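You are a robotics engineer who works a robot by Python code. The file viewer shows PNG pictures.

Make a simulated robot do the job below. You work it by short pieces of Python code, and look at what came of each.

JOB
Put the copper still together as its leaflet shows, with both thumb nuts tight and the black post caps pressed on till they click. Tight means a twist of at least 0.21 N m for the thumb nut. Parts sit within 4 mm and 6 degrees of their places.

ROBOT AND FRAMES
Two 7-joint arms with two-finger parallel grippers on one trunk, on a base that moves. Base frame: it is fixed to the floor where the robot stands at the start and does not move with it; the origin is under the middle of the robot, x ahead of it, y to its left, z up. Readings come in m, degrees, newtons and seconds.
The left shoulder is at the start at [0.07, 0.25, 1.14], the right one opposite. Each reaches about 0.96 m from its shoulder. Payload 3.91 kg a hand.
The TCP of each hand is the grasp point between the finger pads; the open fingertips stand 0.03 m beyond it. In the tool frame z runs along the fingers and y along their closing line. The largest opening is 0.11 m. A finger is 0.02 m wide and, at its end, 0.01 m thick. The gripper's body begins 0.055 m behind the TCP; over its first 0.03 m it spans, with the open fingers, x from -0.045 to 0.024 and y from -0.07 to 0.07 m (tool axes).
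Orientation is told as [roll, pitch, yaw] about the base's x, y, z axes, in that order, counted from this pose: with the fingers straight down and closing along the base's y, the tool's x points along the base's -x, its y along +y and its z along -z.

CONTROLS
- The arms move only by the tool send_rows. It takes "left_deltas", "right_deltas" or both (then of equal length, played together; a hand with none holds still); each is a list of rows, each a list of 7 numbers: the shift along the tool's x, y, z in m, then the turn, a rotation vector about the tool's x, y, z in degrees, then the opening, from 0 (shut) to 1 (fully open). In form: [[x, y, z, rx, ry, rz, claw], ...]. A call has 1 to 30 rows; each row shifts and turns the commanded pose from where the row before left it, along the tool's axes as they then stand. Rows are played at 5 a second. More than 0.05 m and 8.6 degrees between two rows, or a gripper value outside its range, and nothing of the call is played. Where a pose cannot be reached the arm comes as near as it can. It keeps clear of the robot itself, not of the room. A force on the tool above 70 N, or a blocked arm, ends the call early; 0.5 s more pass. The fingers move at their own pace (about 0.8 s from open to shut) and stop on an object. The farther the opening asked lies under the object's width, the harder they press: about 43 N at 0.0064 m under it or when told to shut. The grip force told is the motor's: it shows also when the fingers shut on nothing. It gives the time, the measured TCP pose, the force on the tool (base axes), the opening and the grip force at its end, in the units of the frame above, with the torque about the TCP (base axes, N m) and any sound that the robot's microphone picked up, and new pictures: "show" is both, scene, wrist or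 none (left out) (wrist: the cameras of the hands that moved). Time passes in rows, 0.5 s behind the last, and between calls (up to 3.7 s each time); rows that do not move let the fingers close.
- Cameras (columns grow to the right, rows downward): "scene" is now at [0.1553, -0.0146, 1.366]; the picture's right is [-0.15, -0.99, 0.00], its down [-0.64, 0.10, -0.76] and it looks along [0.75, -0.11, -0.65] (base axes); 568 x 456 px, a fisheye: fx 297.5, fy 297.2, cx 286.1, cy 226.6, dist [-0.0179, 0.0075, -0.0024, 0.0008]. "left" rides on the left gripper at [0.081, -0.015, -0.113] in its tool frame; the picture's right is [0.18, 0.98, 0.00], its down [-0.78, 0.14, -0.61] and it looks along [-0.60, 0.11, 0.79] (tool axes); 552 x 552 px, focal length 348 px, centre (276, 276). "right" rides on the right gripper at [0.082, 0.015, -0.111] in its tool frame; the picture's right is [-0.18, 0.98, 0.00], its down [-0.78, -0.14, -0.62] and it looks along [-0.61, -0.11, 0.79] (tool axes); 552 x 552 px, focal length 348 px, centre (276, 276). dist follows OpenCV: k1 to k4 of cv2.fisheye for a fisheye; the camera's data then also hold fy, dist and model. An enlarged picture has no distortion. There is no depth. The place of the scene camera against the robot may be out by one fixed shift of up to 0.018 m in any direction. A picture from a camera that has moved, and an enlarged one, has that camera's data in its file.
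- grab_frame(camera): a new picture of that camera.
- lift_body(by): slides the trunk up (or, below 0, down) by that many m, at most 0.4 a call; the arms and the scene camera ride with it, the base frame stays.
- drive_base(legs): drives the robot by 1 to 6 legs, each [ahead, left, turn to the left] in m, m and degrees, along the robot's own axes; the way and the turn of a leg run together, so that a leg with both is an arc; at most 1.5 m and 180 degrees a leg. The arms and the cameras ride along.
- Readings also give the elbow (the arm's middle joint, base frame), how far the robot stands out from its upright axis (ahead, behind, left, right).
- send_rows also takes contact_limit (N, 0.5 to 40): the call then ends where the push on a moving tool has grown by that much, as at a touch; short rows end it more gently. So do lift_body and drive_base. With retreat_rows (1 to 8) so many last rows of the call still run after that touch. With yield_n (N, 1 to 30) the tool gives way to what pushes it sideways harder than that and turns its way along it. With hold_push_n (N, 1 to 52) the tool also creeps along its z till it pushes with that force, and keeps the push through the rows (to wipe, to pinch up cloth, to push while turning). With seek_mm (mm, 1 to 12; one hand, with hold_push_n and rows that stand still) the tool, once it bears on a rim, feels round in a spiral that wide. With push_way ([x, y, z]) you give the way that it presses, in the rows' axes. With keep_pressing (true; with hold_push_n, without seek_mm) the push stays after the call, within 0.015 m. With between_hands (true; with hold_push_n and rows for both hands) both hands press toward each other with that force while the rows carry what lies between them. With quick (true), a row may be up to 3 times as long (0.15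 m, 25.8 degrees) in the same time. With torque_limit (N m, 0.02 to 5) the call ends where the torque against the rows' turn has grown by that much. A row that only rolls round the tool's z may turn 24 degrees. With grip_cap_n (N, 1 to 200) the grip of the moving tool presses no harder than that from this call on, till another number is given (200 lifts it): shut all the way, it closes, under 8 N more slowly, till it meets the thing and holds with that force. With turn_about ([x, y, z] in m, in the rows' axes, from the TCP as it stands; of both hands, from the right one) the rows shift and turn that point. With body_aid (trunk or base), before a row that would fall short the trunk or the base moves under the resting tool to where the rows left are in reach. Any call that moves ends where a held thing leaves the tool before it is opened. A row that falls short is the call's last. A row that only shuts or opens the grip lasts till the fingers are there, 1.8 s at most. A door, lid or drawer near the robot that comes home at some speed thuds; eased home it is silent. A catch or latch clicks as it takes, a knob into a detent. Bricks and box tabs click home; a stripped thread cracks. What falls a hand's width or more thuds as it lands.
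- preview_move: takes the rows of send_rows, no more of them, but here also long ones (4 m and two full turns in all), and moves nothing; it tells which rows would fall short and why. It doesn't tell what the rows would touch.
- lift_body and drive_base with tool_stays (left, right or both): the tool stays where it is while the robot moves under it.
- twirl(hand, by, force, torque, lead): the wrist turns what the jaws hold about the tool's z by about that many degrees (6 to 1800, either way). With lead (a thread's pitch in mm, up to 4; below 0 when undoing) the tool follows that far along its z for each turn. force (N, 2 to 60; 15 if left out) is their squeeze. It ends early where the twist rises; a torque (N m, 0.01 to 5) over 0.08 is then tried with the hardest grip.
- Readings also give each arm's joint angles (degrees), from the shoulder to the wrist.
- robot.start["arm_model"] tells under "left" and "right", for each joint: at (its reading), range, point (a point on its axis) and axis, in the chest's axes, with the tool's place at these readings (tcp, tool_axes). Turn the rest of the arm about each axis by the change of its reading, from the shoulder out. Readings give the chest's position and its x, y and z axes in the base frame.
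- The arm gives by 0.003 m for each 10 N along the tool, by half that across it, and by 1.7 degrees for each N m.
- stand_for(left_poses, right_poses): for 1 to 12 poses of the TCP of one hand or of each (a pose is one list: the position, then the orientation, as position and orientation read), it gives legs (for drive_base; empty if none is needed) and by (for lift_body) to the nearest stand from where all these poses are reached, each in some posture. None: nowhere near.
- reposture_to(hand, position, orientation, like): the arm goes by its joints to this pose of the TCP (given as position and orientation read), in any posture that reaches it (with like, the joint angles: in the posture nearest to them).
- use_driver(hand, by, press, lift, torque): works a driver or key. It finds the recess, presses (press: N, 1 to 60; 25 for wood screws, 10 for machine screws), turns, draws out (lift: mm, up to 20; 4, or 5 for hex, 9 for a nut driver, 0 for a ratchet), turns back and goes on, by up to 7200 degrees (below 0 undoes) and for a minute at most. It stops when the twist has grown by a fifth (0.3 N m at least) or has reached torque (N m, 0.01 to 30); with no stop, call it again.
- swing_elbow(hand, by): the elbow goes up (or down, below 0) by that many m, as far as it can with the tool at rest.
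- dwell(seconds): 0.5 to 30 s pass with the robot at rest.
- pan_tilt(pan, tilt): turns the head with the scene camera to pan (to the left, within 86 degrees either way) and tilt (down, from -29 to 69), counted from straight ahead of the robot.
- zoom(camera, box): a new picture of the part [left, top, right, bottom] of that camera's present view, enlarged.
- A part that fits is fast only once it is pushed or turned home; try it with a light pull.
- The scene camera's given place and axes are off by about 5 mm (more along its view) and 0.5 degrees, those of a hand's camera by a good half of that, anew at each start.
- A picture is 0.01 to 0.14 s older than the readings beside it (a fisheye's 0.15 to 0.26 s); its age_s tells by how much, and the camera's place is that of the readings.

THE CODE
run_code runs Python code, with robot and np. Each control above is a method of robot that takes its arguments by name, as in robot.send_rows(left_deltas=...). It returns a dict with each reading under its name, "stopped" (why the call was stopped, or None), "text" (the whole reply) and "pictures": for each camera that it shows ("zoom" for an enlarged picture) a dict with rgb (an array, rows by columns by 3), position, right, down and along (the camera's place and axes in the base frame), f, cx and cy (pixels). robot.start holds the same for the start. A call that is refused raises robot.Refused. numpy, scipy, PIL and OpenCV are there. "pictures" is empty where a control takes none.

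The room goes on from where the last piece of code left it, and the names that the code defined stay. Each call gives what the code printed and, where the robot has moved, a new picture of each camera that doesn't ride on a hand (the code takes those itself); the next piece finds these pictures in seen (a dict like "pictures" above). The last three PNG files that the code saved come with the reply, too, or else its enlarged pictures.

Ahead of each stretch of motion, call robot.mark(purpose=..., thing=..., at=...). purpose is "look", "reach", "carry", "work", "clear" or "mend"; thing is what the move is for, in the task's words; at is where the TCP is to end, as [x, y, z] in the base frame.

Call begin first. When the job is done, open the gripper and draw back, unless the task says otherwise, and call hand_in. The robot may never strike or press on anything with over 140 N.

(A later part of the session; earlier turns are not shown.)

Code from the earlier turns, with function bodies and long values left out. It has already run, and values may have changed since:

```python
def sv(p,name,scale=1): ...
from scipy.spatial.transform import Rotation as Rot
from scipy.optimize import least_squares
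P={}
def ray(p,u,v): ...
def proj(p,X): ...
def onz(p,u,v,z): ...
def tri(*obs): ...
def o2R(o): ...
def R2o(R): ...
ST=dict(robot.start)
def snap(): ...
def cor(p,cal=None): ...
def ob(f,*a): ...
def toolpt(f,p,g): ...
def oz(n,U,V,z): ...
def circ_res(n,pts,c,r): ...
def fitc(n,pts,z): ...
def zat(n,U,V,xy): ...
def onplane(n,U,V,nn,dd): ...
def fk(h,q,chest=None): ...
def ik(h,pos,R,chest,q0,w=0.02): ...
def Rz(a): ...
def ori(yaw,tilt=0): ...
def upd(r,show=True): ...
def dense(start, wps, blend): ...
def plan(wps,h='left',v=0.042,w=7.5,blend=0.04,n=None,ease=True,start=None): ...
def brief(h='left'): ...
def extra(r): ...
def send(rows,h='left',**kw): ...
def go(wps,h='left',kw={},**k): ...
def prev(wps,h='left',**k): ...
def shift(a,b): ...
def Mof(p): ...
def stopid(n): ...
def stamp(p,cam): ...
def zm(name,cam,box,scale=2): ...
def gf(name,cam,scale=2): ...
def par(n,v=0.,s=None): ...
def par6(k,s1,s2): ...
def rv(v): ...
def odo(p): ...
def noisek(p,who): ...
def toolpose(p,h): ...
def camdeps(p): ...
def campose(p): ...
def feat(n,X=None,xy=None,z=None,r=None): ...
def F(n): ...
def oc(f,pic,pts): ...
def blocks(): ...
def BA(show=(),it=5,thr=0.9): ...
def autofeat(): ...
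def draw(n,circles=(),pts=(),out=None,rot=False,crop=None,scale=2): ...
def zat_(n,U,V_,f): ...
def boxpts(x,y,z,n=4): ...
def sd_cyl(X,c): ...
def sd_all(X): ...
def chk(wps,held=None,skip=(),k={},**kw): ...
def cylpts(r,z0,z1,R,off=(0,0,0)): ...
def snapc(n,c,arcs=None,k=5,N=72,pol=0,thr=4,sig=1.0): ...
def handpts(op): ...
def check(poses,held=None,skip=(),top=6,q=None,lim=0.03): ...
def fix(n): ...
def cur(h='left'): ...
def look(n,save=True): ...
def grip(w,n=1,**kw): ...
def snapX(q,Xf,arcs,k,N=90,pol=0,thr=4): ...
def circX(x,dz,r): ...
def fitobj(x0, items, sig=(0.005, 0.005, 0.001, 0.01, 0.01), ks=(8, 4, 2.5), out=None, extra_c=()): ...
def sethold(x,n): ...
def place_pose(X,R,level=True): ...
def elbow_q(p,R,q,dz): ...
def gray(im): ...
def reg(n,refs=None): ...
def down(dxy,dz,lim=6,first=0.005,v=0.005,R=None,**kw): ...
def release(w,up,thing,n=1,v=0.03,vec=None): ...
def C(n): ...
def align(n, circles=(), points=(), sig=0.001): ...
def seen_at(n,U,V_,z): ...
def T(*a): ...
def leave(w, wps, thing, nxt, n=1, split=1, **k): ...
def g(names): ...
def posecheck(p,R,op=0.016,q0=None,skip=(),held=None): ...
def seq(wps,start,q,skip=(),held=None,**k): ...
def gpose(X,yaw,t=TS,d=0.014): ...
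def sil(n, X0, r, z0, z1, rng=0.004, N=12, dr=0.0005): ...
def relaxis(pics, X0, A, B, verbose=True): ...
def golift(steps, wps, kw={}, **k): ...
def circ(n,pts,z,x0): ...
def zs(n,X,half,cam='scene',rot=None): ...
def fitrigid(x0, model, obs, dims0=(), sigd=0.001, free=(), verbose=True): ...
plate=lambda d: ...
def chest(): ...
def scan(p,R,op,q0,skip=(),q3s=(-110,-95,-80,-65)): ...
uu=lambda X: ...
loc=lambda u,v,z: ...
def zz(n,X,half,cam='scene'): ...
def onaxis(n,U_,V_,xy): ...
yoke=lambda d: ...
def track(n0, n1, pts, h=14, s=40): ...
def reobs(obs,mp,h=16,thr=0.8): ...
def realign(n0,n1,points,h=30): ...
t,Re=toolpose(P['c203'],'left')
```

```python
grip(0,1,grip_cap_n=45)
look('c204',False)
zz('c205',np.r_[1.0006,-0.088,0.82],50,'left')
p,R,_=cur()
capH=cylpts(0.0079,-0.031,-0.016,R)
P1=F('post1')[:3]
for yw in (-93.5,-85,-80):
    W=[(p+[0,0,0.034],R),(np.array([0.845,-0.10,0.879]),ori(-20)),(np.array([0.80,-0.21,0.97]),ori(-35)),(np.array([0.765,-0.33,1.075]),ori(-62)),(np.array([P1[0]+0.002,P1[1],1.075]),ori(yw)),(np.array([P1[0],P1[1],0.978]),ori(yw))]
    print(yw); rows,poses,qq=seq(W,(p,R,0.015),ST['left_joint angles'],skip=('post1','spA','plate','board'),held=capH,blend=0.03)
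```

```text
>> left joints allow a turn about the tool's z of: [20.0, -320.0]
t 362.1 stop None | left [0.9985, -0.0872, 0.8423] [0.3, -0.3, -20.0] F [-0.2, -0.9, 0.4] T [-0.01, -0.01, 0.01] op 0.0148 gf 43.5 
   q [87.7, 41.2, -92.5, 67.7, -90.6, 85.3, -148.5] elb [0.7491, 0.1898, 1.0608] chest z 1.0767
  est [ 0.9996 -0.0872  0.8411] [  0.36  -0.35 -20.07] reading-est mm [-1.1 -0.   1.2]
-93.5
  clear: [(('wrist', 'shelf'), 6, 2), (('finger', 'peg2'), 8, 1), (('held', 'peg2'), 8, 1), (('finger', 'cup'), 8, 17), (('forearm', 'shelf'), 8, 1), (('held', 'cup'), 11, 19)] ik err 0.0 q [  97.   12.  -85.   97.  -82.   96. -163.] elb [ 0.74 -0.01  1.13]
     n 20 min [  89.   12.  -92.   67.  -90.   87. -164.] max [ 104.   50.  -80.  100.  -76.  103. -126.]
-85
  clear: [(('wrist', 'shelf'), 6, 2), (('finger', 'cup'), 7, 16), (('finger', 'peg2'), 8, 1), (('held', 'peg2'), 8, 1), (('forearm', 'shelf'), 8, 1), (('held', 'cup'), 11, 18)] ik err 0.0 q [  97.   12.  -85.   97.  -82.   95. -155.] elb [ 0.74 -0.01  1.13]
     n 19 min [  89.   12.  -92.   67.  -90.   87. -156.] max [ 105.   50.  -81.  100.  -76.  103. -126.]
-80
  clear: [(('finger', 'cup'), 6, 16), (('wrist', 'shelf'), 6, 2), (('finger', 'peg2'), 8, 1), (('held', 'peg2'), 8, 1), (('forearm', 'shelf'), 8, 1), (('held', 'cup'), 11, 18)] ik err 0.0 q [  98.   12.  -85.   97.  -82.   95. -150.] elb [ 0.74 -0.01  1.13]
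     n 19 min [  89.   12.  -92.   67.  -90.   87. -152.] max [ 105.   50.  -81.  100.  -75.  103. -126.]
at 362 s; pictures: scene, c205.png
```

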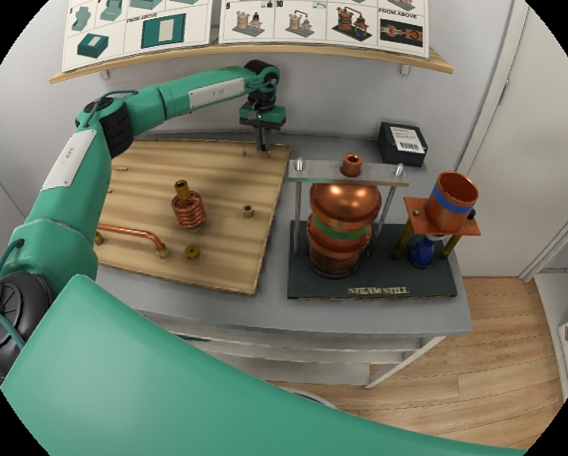

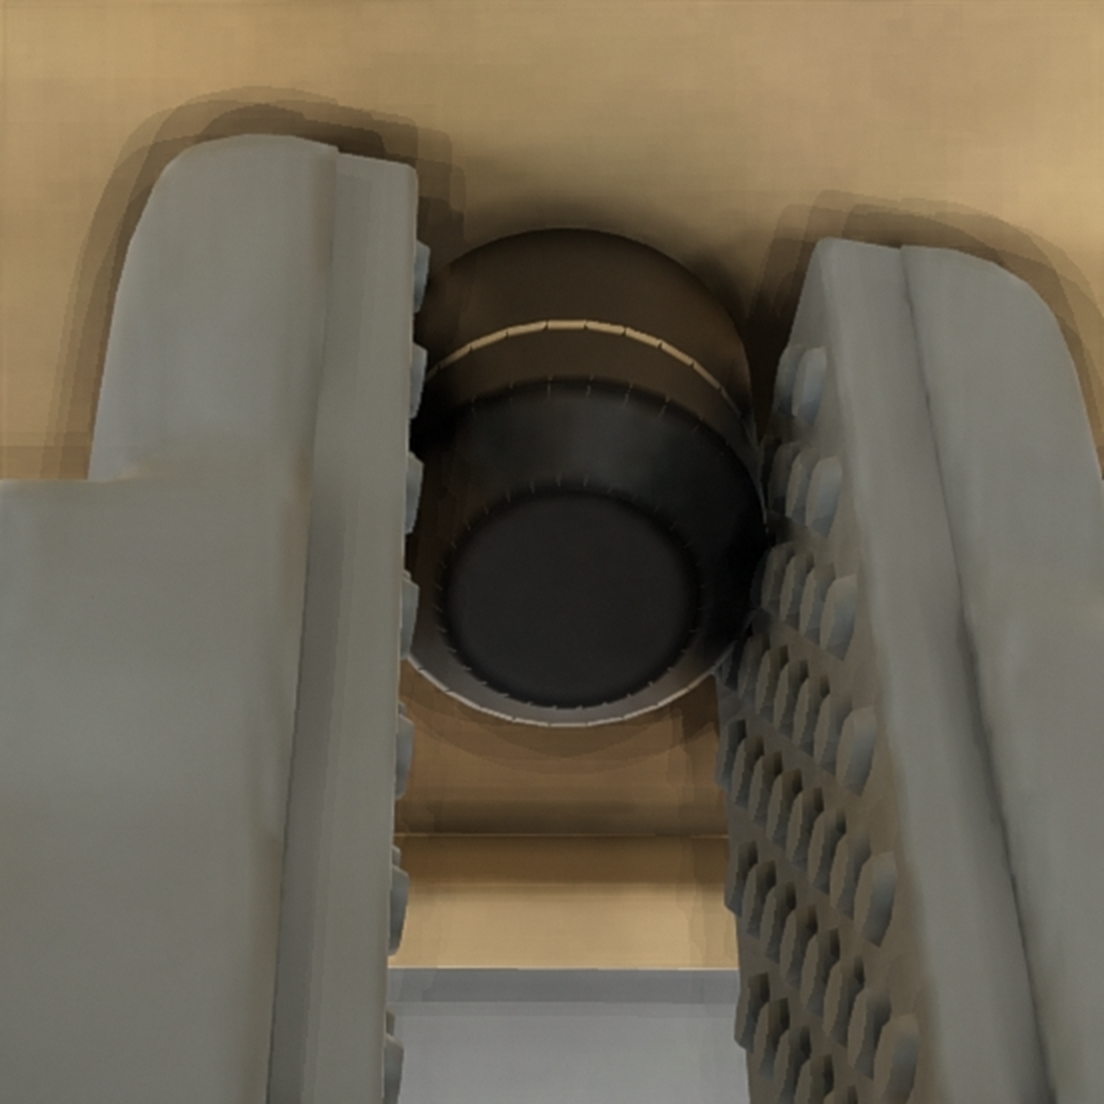

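```python
t,Re=toolpose(P['c205'],'left')
a=circ('c205',[(570,228),(480,250),(660,250),(720,298)],0.809,[1.0,-0.087,0.008]); capT0=((np.r_[a[:2],0.809]-t)@Re); print((capT0*1e3).round(1))
b=circ('c205',[(570,378),(570,726),(440,687),(698,687),(698,422),(766,548)],0.821,[1.0,-0.087,0.008]); capT1=((np.r_[b[:2],0.821]-t)@Re); print((capT1*1e3).round(1))
p,R,_=cur(); YW=-88
robot.mark(purpose='carry',thing='black post cap',at=[float(P1[0]),float(P1[1]),0.978])
W=[(np.array([0.85,-0.075,0.876]),ori(-20)),(np.array([0.80,-0.20,0.97]),ori(-36)),(np.array([0.765,-0.335,1.078]),ori(-64)),(np.array([P1[0]+0.004,P1[1]+0.002,1.078]),ori(YW)),(np.array([P1[0],P1[1]+0.002,1.045]),ori(YW))]
rows,poses,qq=seq(W,(p+[0,0,0.031],R,0.015),ST['left_joint angles'],skip=('post1','spA','plate','board'),held=capH,blend=0.03)
golift([[0,0,0.014],[0,0,0.017]],W,blend=0.03)
look('c206')
zz('c207',P1,60,'left')
zz('c208',P1+[0,0,0.03],40)
```

```text
circ c205 0.809 [ 0.9998 -0.087   0.0077] [ 0. -0. -0.  0.]
[ 0.1 -0.  32.1]
  circ c205 0.821 [ 1.0004 -0.0874  0.008 ] [ 0.1 -0.  -0.1  0.1 -0.1 -0.1]
[-0.7 -0.1 20.1]
  clear: [(('finger', 'peg2'), 4, 0), (('wrist', 'shelf'), 9, 2), (('finger', 'cup'), 10, 16), (('forearm', 'shelf'), 11, 0), (('held', 'peg2'), 11, 0), (('held', 'cup'), 13, 16)] ik err 0.0 q [ 102.   12.  -81.   94.  -77.  100. -159.] elb [ 0.74 -0.01  1.17]
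     n 17 min [  90.   12.  -92.   72.  -90.   88. -159.] max [ 105.   53.  -80.  101.  -75.  103. -128.]
   >> left joints allow a turn about the tool's z of: [10.0, -360.0]
t 367.1 stop None | left [0.6352, -0.3588, 1.0476] [-0.2, 0.3, -87.7] F [0.1, 0.6, 0.3] T [-0.02, 0.0, 0.0] op 0.0148 gf 43.0 
   q [102.9, 12.0, -81.0, 94.2, -76.3, 100.5, -158.3] elb [0.7371, -0.0064, 1.1676] chest z 1.074
   err mm [ 1.7 -0.2  2.6] 19 rows
  est [ 0.6373 -0.3594  1.0451] [ -0.01   0.21 -87.71] reading-est mm [-2.1  0.6  2.5]
at 367 s; pictures: scene, c206.png, c207.png, c208.png
```

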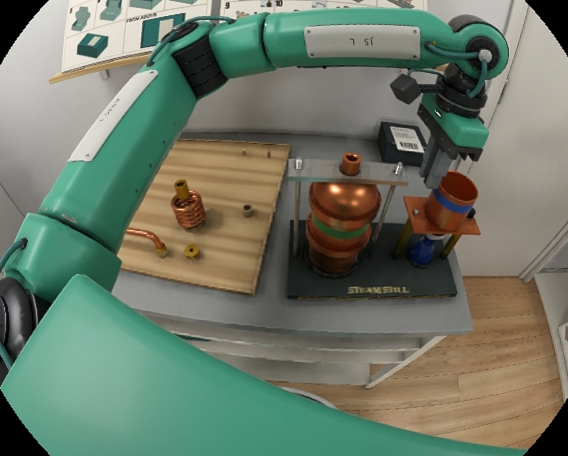

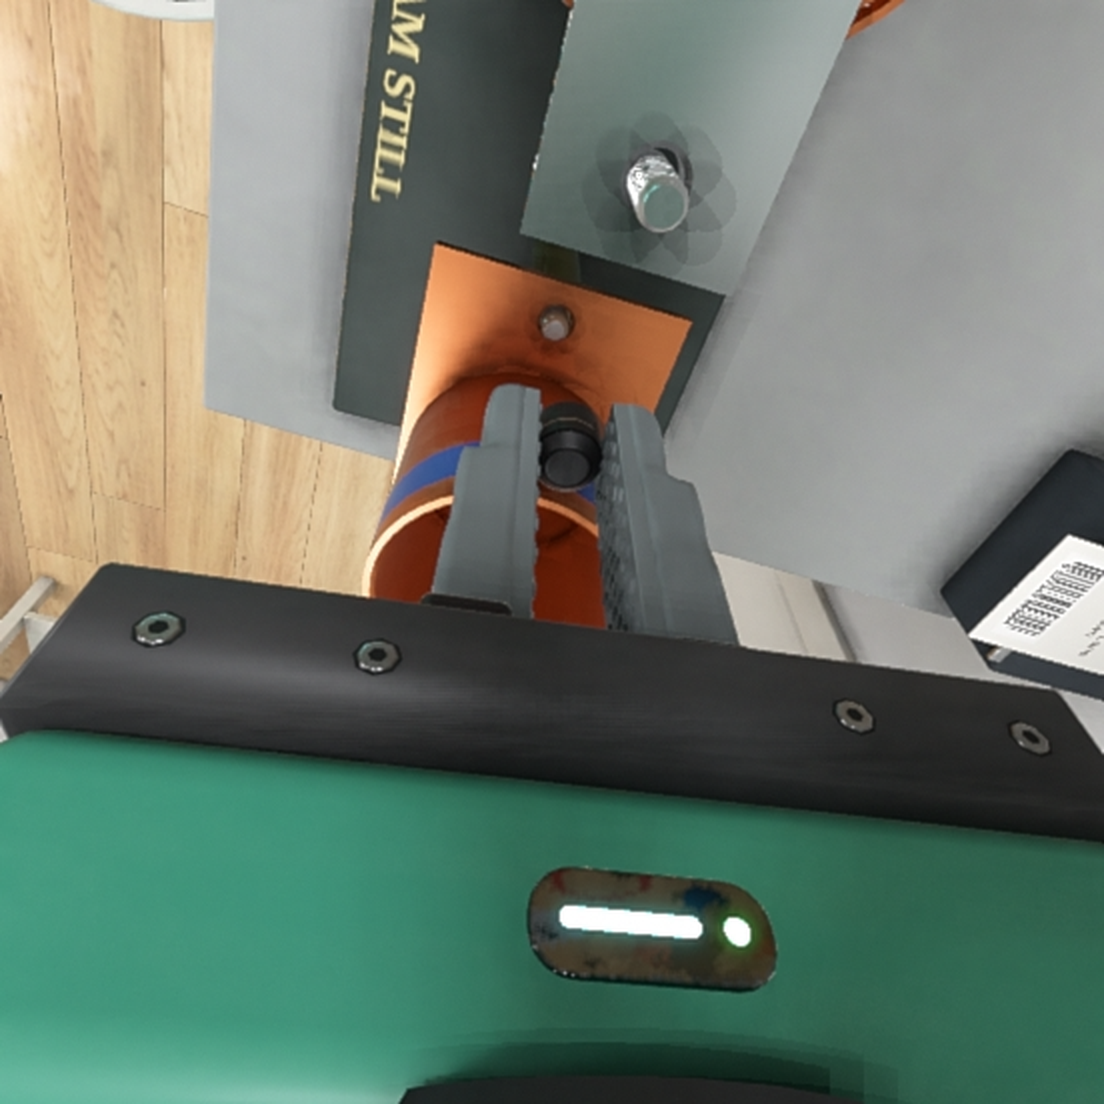

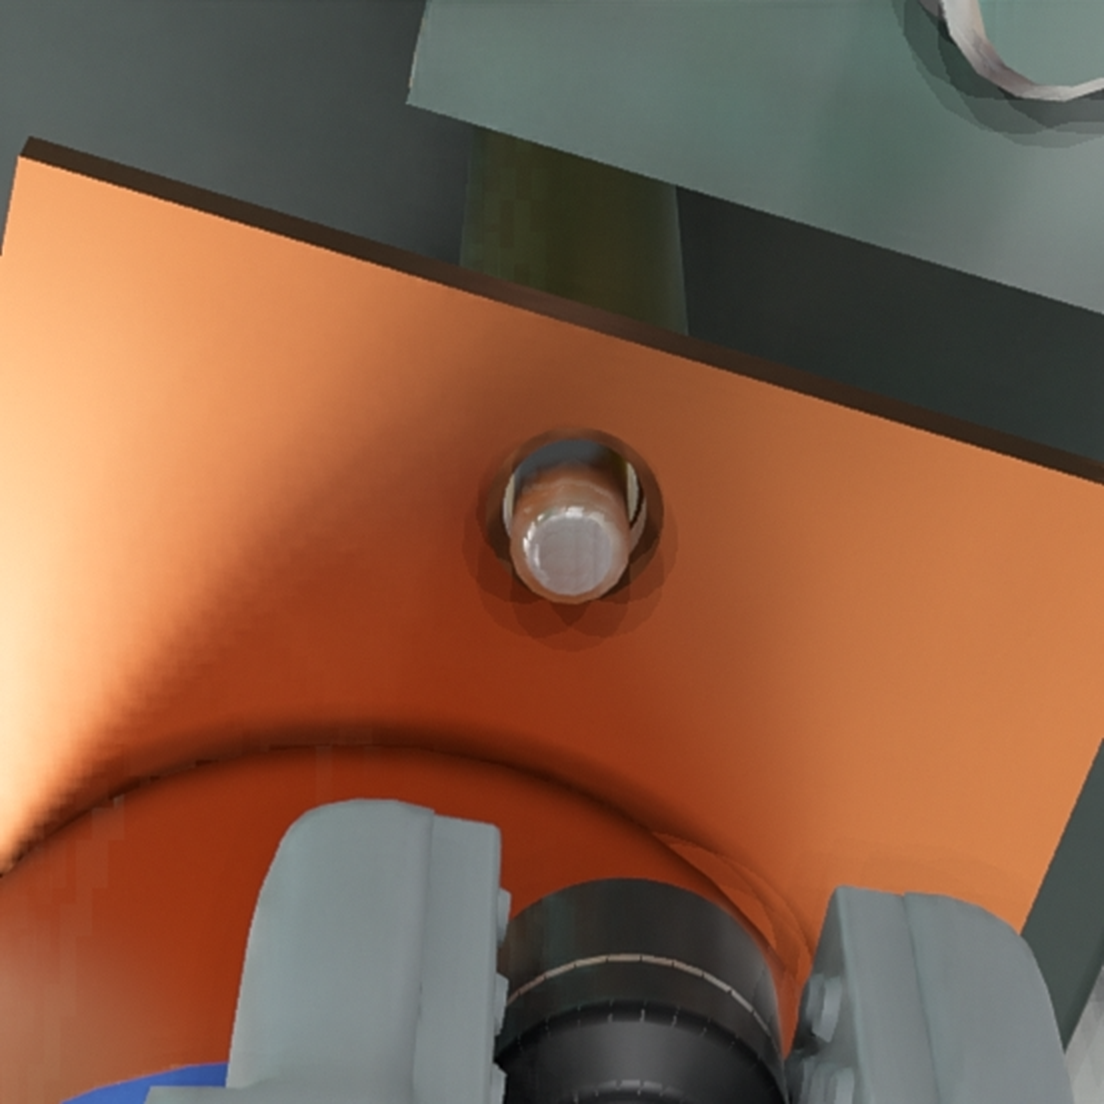

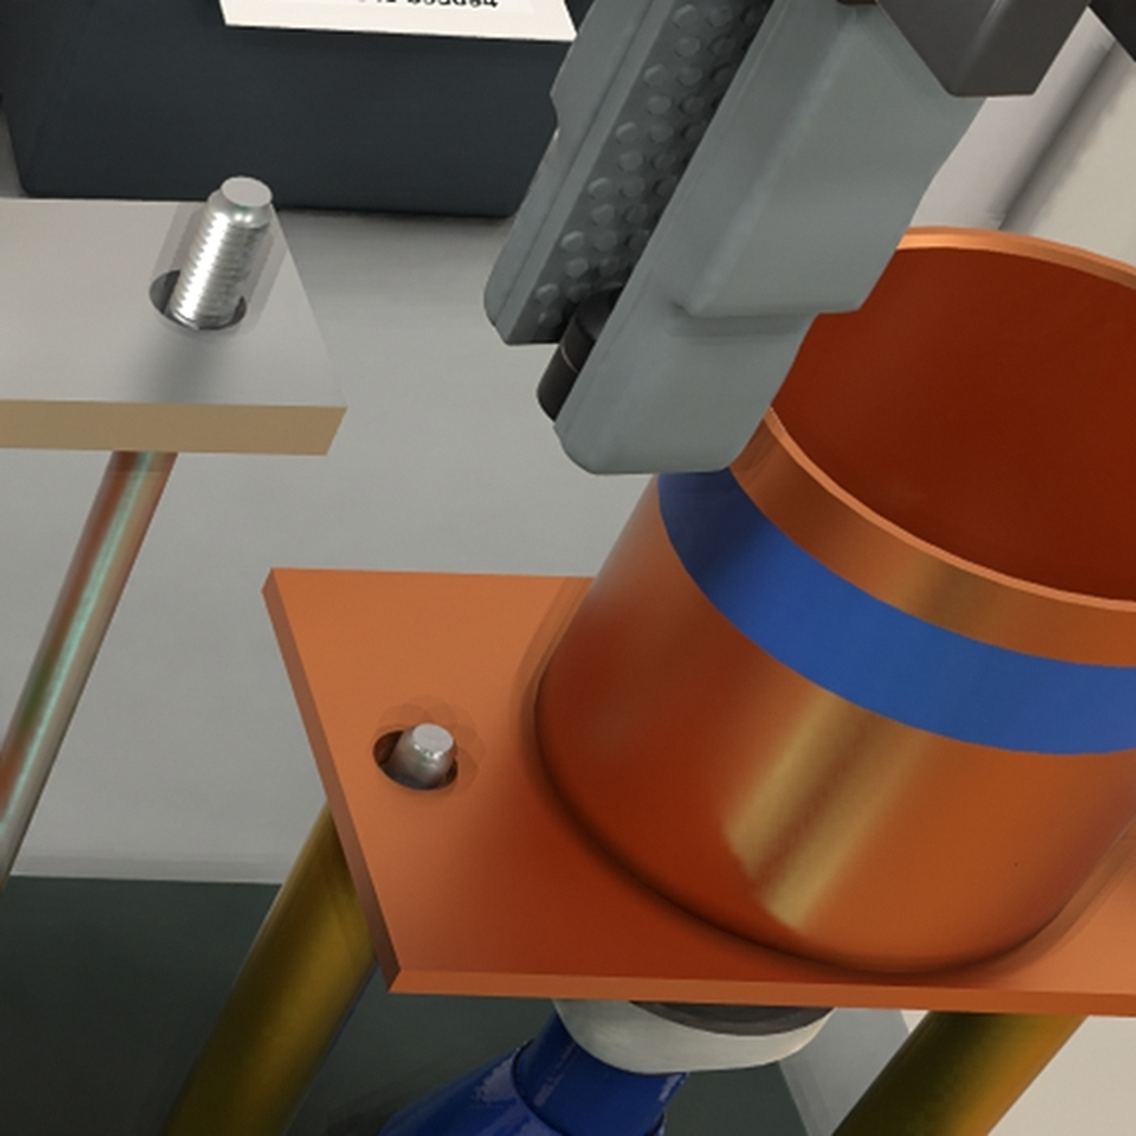

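```python
t,Re=toolpose(P['c207'],'left')
X1=oz('c207',571,553,0.9492); print('post',X1, 'known',P1)
print('rod2',oz('c206',662,205,1.0455),F('rod2'))
zz('c209',F('rod2')[:3],50,'left')
capT=np.array([-0.0003,-0.0001,0.0315])
print('cap',t+Re@capT,'axis at post z',t+Re@capT+Re[:,2]*((t+Re@capT)[2]-0.9492))
align('c208',points=[(P1,431,736),('rod2',246,191)],sig=0.003)
draw('c208',[np.r_[t+Re@capT,0.0079],np.r_[P1,0.003]],[],out='c208d.png')
```

```text
post [ 0.6347 -0.3604  0.9492] known [ 0.6335 -0.3606  0.9492]
rod2 [ 0.6373 -0.3027  1.0455] [ 0.6368 -0.3036  1.0456]
cap [ 0.6372 -0.3596  1.0136] axis at post z [ 0.6372 -0.3594  0.9492]
  align c208 [-0.4 -0.3 -0.6] rms 0.09
at 367 s; pictures: c209.png, c208d.png
```

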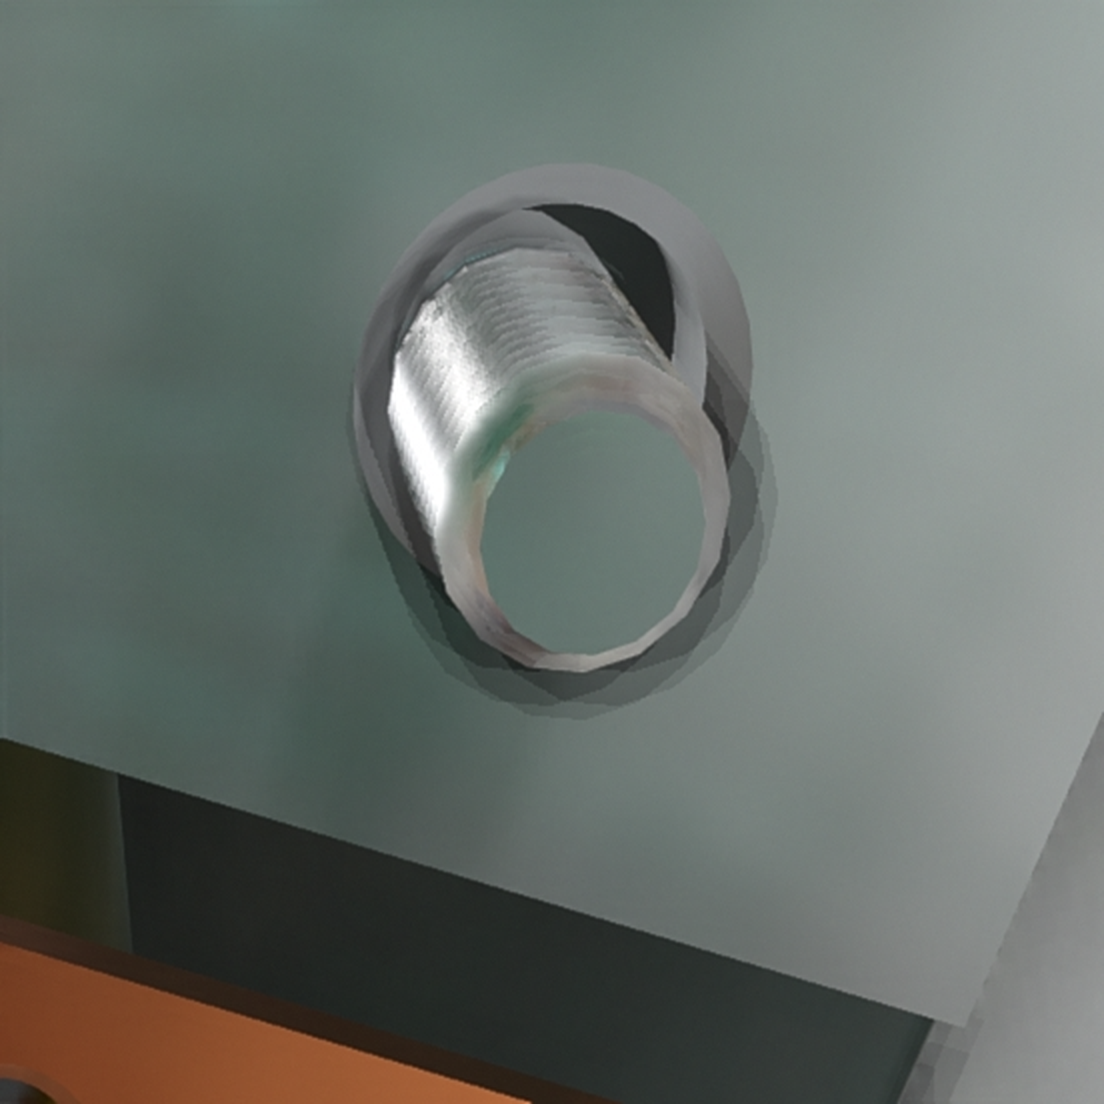

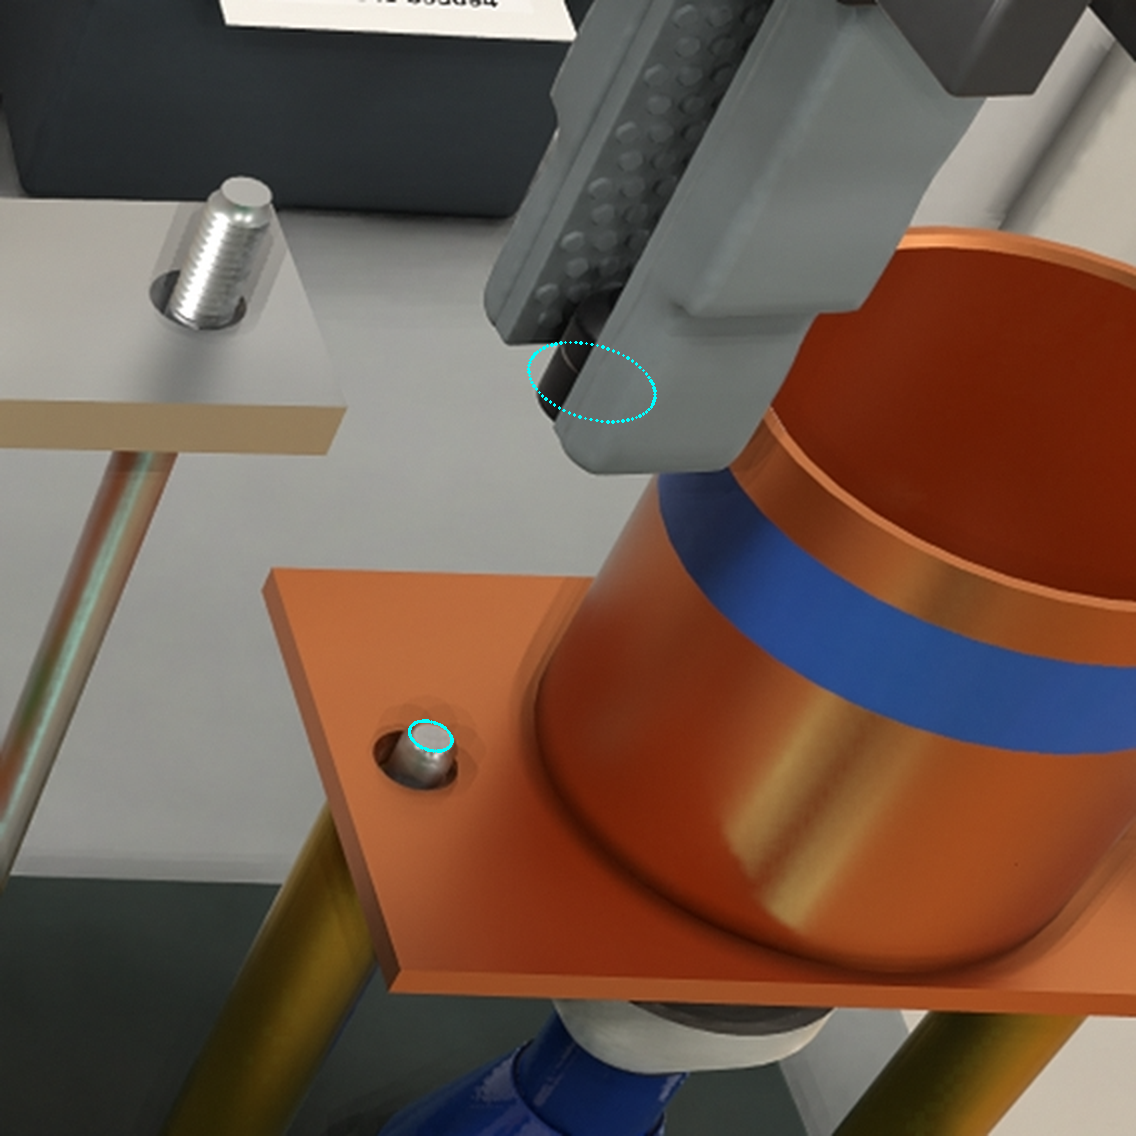

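```python
down([-0.0022,-0.0007],0.0605,lim=6,first=0.02,v=0.005,R=ori(YW))
look('c210')
zz('c211',P1,50,'left')
zz('c212',P1+[0,0,0.02],30)
```

```text
>> left joints allow a turn about the tool's z of: [10.0, -360.0]
t 370.1 stop None | left [0.6337, -0.3601, 0.9874] [-0.1, -0.1, -88.0] F [0.2, 0.6, 0.0] T [-0.01, 0.01, 0.02] op 0.0148 gf 42.8 
   q [98.1, 12.7, -84.1, 97.6, -81.2, 96.3, -157.4] elb [0.7432, -0.0048, 1.1336] chest z 1.074
   err mm [-1.4  0.   2.8] deg [-0.1  0.1 -0. ] 13 rows
  est [ 0.6332 -0.3605  0.9855] [ -0.18  -0.09 -88.18] reading-est mm [0.5 0.4 1.9]
at 370 s; pictures: scene, c210.png, c211.png, c212.png
```

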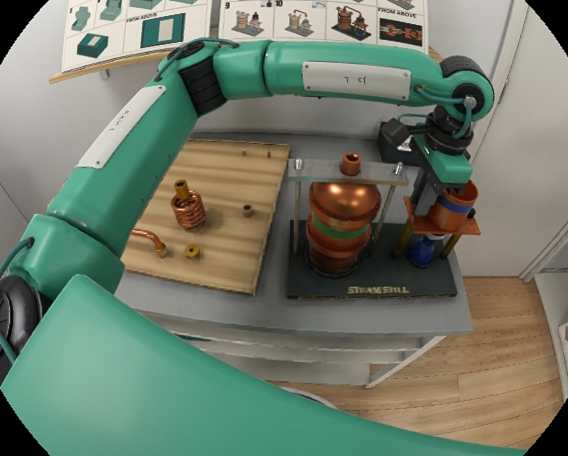

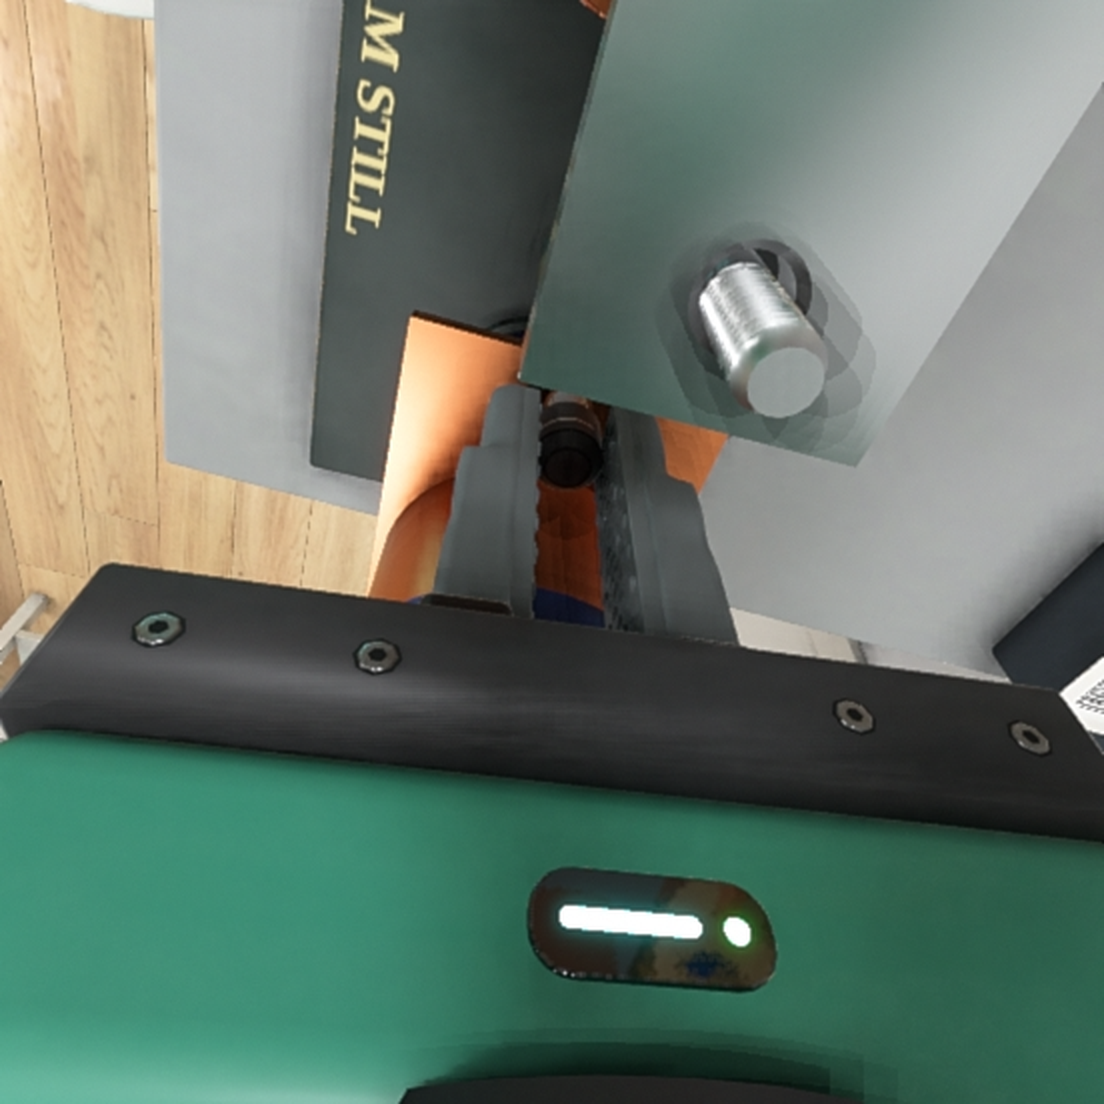

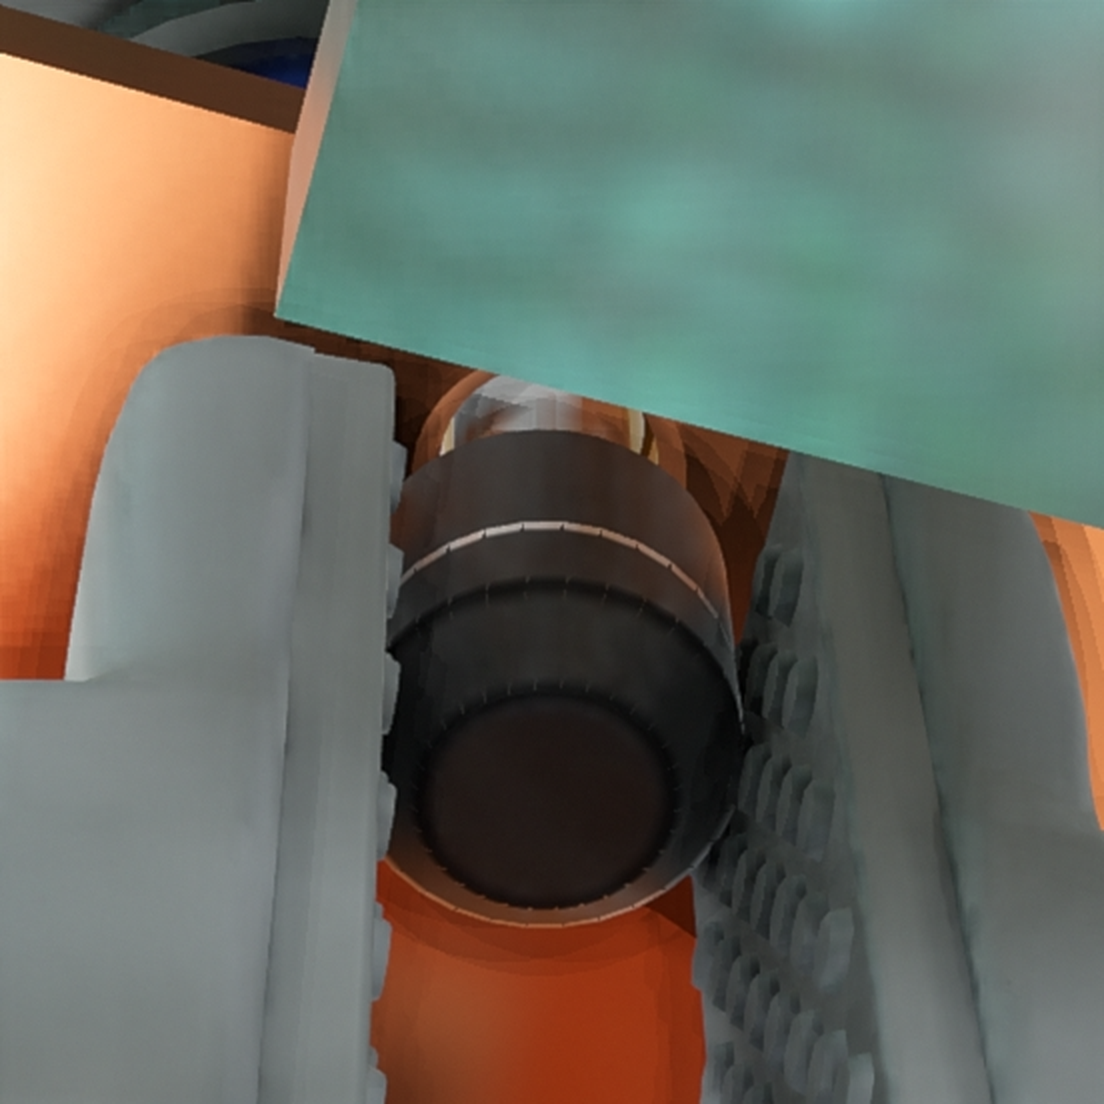

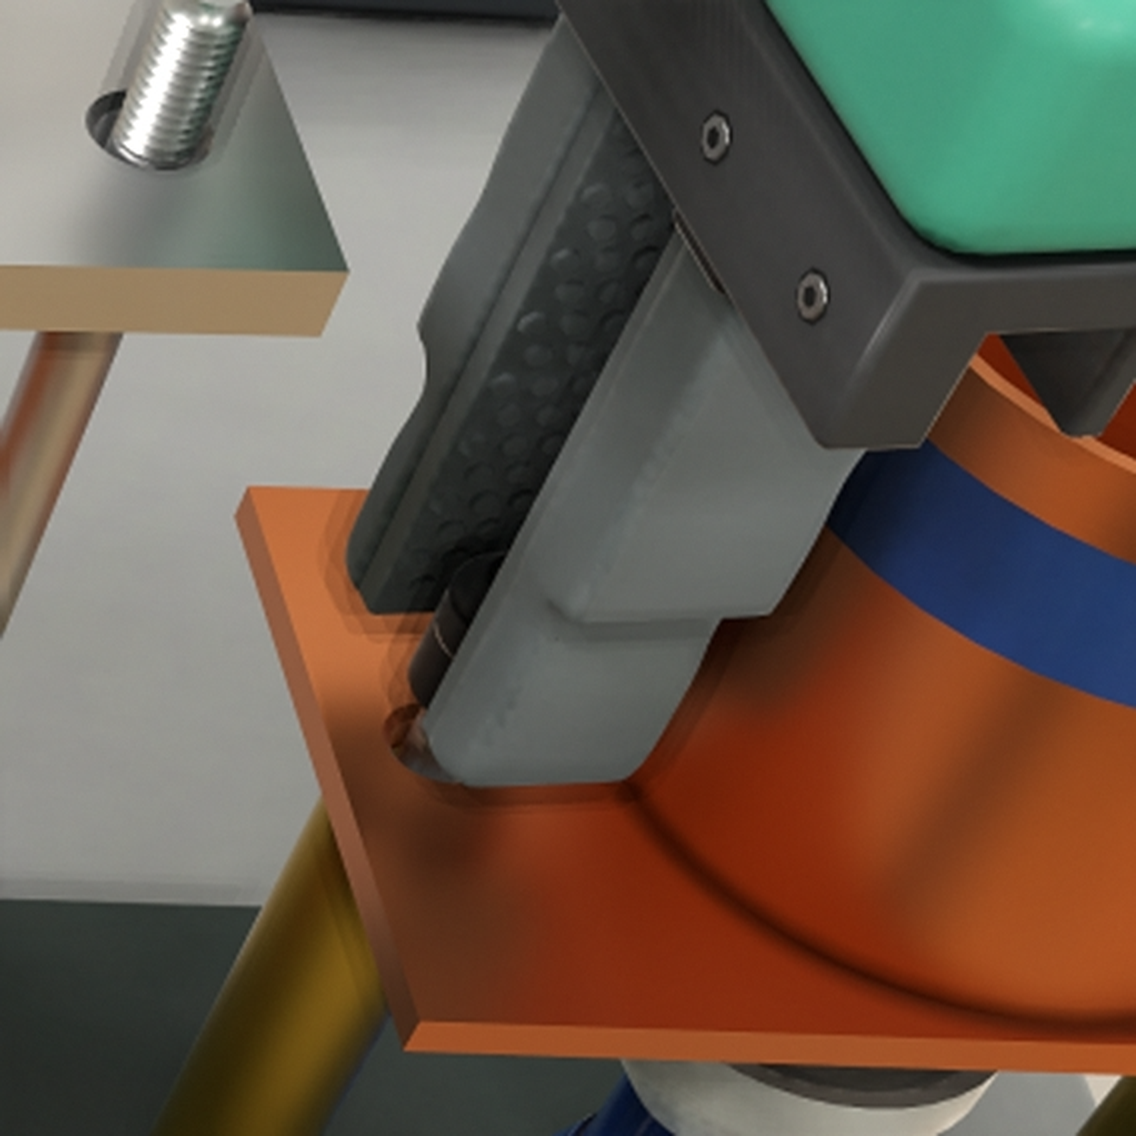

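```python
ft={'rod':(oz('c209',594,531,1.0455),('c210',785,382)),
    'y1':(oz('c207',407,103,1.027),('c211',277,316)),
    'y2':(oz('c209',965,1026,1.027),('c210',857,466)),
    'pl':(oz('c207',21,155,0.944),('c210',412,318))}
hole=circ('c207',[(575,428),(487,510),(663,510),(512,452),(640,452),(645,562),(503,558)],0.944,[0.634,-0.36,0.006])
def relfit(ft,extra=None,rot=0.003):
    def res(x):
        r=[]
        for k,(X,(n,u,v)) in ft.items():
            q=dict(C(n)); Rr=Rot.from_rotvec(x[3:]).as_matrix(); q['position']=q['position']+x[:3]
            for a_ in('right','down','along'): q[a_]=Rr@np.array(q[a_])
            r+=list((proj(q,X)-[u/2,v/2])/q['f']/0.0012)
        return np.r_[r,x[:3]/0.004,x[3:]/rot]
    s=least_squares(res,np.zeros(6),x_scale=0.001); print('  rel',(s.x[:3]*1e3).round(2),np.degrees(s.x[3:]).round(2),s.fun[:-6].round(1)); return s.x
x=relfit(ft)
t,Re=toolpose(P['c211'],'left'); cp=C('c211')['position']; Rr=Rot.from_rotvec(x[3:]).as_matrix()
capW=cp+x[:3]+Rr@(t+Re@capT-cp); print('cap',capW,'post',X1,'move mm',((X1-capW)*1e3).round(2))
h2=circ('c211',[(470,373),(440,403),(414,455),(670,425),(686,470)],0.944,hole); print('hole now (own frame) - cap',((h2[:2]-(t+Re@capT)[:2])*1e3).round(2),'post-hole',((X1[:2]-hole[:2])*1e3).round(2))
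cb=circ('c211',[(552,429),(460,452),(645,455),(700,503)],(t+Re@capT)[2],[0.633,-0.36,0.008]); print('cap own',t+Re@capT)
```

```text
circ c207 0.944 [ 0.6349 -0.3596  0.0059] [-0.2  0.1  0.   0.   0.1 -0.  -0.1]
  rel [ 1.64 -0.11 -0.4 ] [ 0.06  0.05 -0.18] [ 1.1  0.8 -0.7 -1.  -1.1 -0.3  0.5  0.3]
cap [ 0.6343 -0.3609  0.9535] post [ 0.6347 -0.3604  0.9492] move mm [ 0.41  0.48 -4.3 ]
  circ c211 0.944 [ 0.6332 -0.3599  0.006 ] [ 0.1 -0.  -0.  -0.1  0.1]
hole now (own frame) - cap [0.16 0.96] post-hole [-0.12 -0.79]
  circ c211 0.9539894889670899 [ 0.6331 -0.3599  0.0074] [ 0. -0. -0.  0.]
cap own [ 0.633  -0.3608  0.954 ]
at 370 s; pictures: none, as the robot has not moved
```

```python
down([0.0002,0.0002],0.012,lim=6,first=0.002,v=0.002)
look('c213',False)
zz('c214',P1,50,'left')
zz('c215',P1+[0,0,0.02],30)
```

```text
>> left joints allow a turn about the tool's z of: [10.0, -360.0]
   >> stopped in row 6 (left hand): the force on the tool changed by as much as was asked; the commanded pose now lies on the row's line, as far along as the tool got
t 371.9 stop stopped in row 6 (left hand): the force on the tool changed by as much as was asked; the commanded pose now lies on the row's line, as far along as the tool got | left [0.6333, -0.3599, 0.9821] [-0.2, -0.1, -88.0] F [-1.7, 1.0, 0.2] T [0.03, 0.08, 0.04] op 0.0148 gf 43.0 
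   q [97.6, 12.9, -84.3, 97.8, -81.5, 96.0, -157.4] elb [0.7442, -0.004, 1.1304] chest z 1.074
   err mm [-0.1  0.4  8.6] deg [-0.01  0.02  0.18] 7 rows
  est [ 0.6347 -0.36    0.9804] [ -0.28  -0.09 -88.14] reading-est mm [-1.4  0.1  1.7]
at 372 s; pictures: scene, c214.png, c215.png
```

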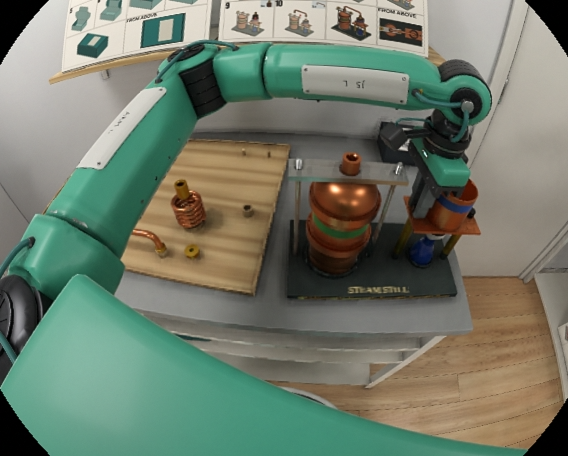

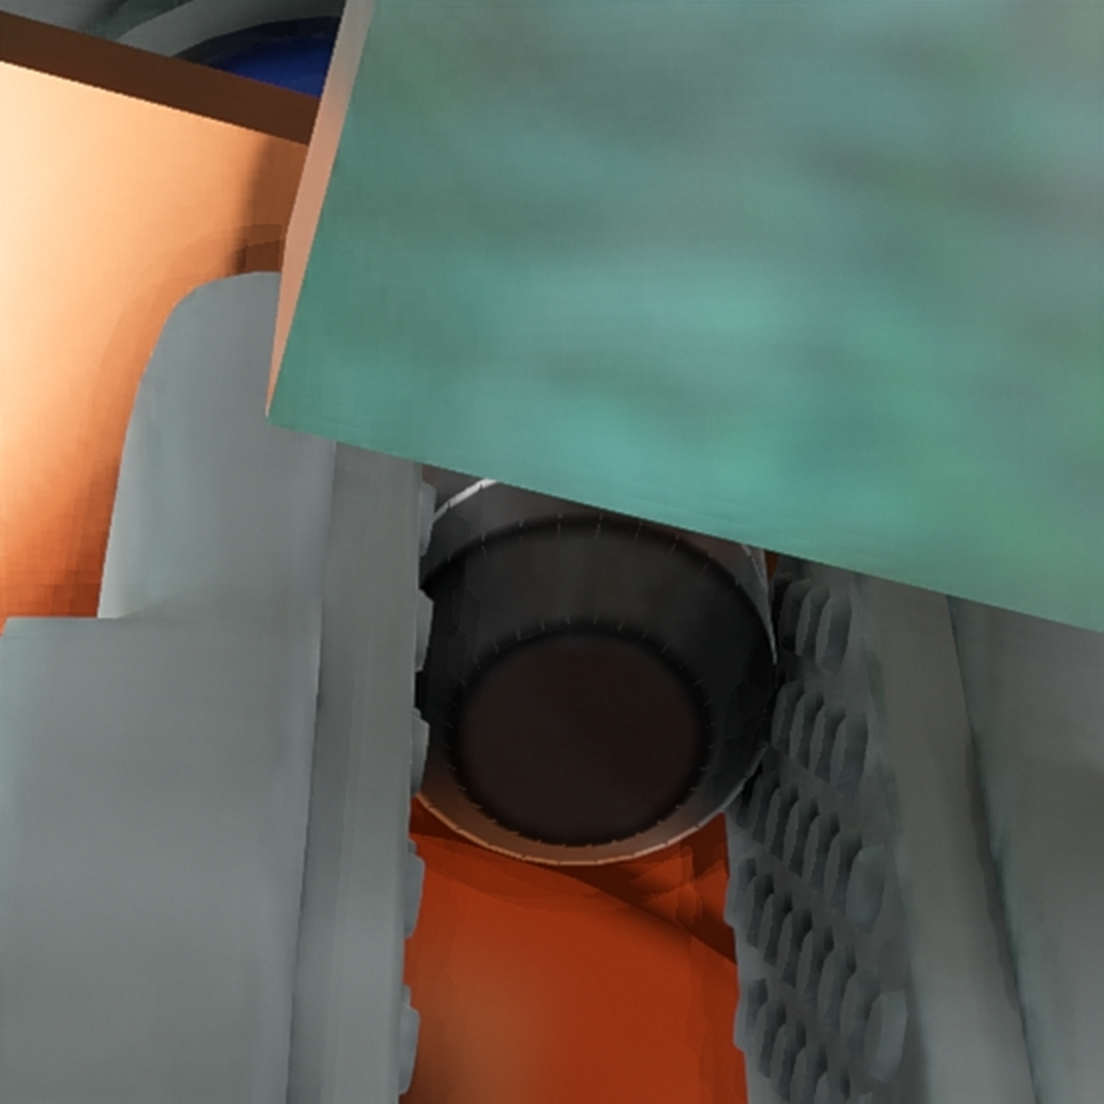

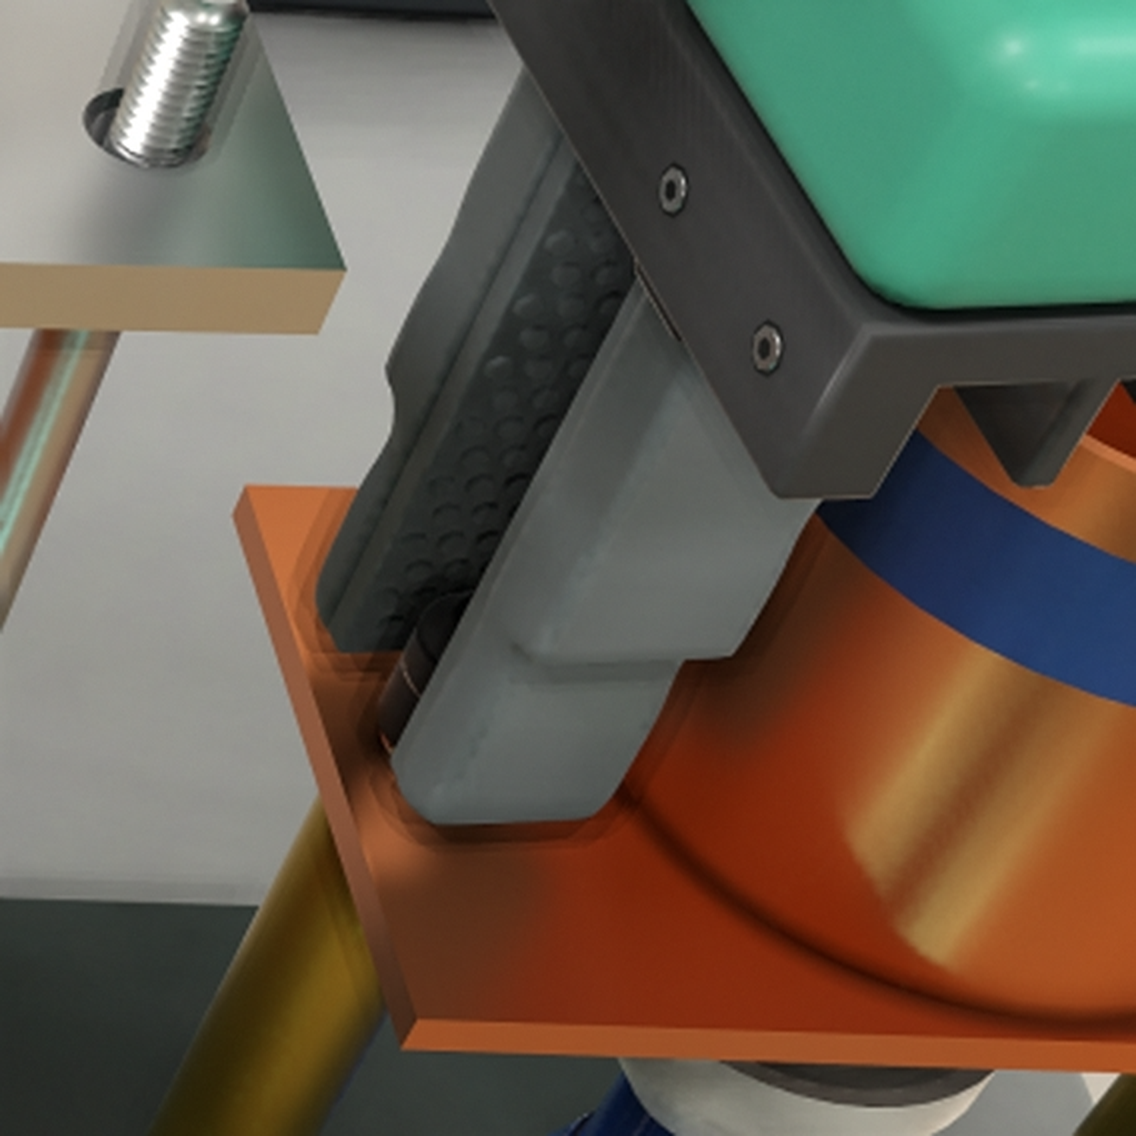

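```python
robot.mark(purpose='work',thing='black post cap',at=[float(P1[0]),float(P1[1]),0.978])
ST.pop('heard',None)
r=send([[0]*7]*6,hold_push_n=25)
print(r['text'][:1500])
zz('c216',P1+[0,0,0.02],30)
```

```text
>> left joints allow a turn about the tool's z of: [10.0, -360.0]
   >> heard: snap
t 373.2 stop None | left [0.6328, -0.3589, 0.9804] [0.1, -0.5, -88.1] F [-0.1, 3.9, 24.4] T [0.09, 0.05, 0.0] op 0.0148 gf 42.9 
   q [97.4, 12.9, -84.4, 97.9, -82.0, 95.7, -157.4] elb [0.7437, -0.003, 1.1275] chest z 1.0756
clock: 373.2
left_position: [0.6328, -0.3589, 0.9804]
left_orientation: [0.1, -0.5, -88.1]
left_contact_force: [-0.1, 3.9, 24.4]
left_mean force: [-0.97, 2.73, 19.16]
left_torque: [0.09, 0.05, 0.0]
left_opening: 0.0148
left_finger_force: 42.9
left_joint angles: [97.4, 12.9, -84.4, 97.9, -82.0, 95.7, -157.4]
left_elbow: [0.7437, -0.003, 1.1275]
right_position: [0.4261, -0.6112, 1.0988]
right_orientation: [-0.3, -57.0, 58.1]
right_contact_force: [-0.7, 0.1, 0.3]
right_mean force: [0.01, 0.2, -0.25]
right_torque: [-0.03, 0.03, -0.01]
right_opening: 0.1099
right_finger_force: 0.1
right_joint angles: [98.6, 91.0, -78.0, 114.6, 145.8, -75.6, -55.9]
right_elbow: [-0.0069, -0.7252, 1.0836]
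left joints allow a turn about the tool's z of: [10.0, -360.0]
trunk travel left (down, up): [-0.511, 0.429]
robot x, y, heading: [0.1898, -0.0986, -24.8]
stands out: [0.57, 0.29, 0.379, 0.72]
chest position: [0.1921, -0.1015, 1.0756]
chest axes: [[0.907, -0.4211, -0.001], [0.4211, 0.907, 0.0013], [0.0004, -0.0016, 1.0]]
head pan, tilt: [23.9, 49.9]
heard: snap
at 373 s; pictures: scene, c216.png
```

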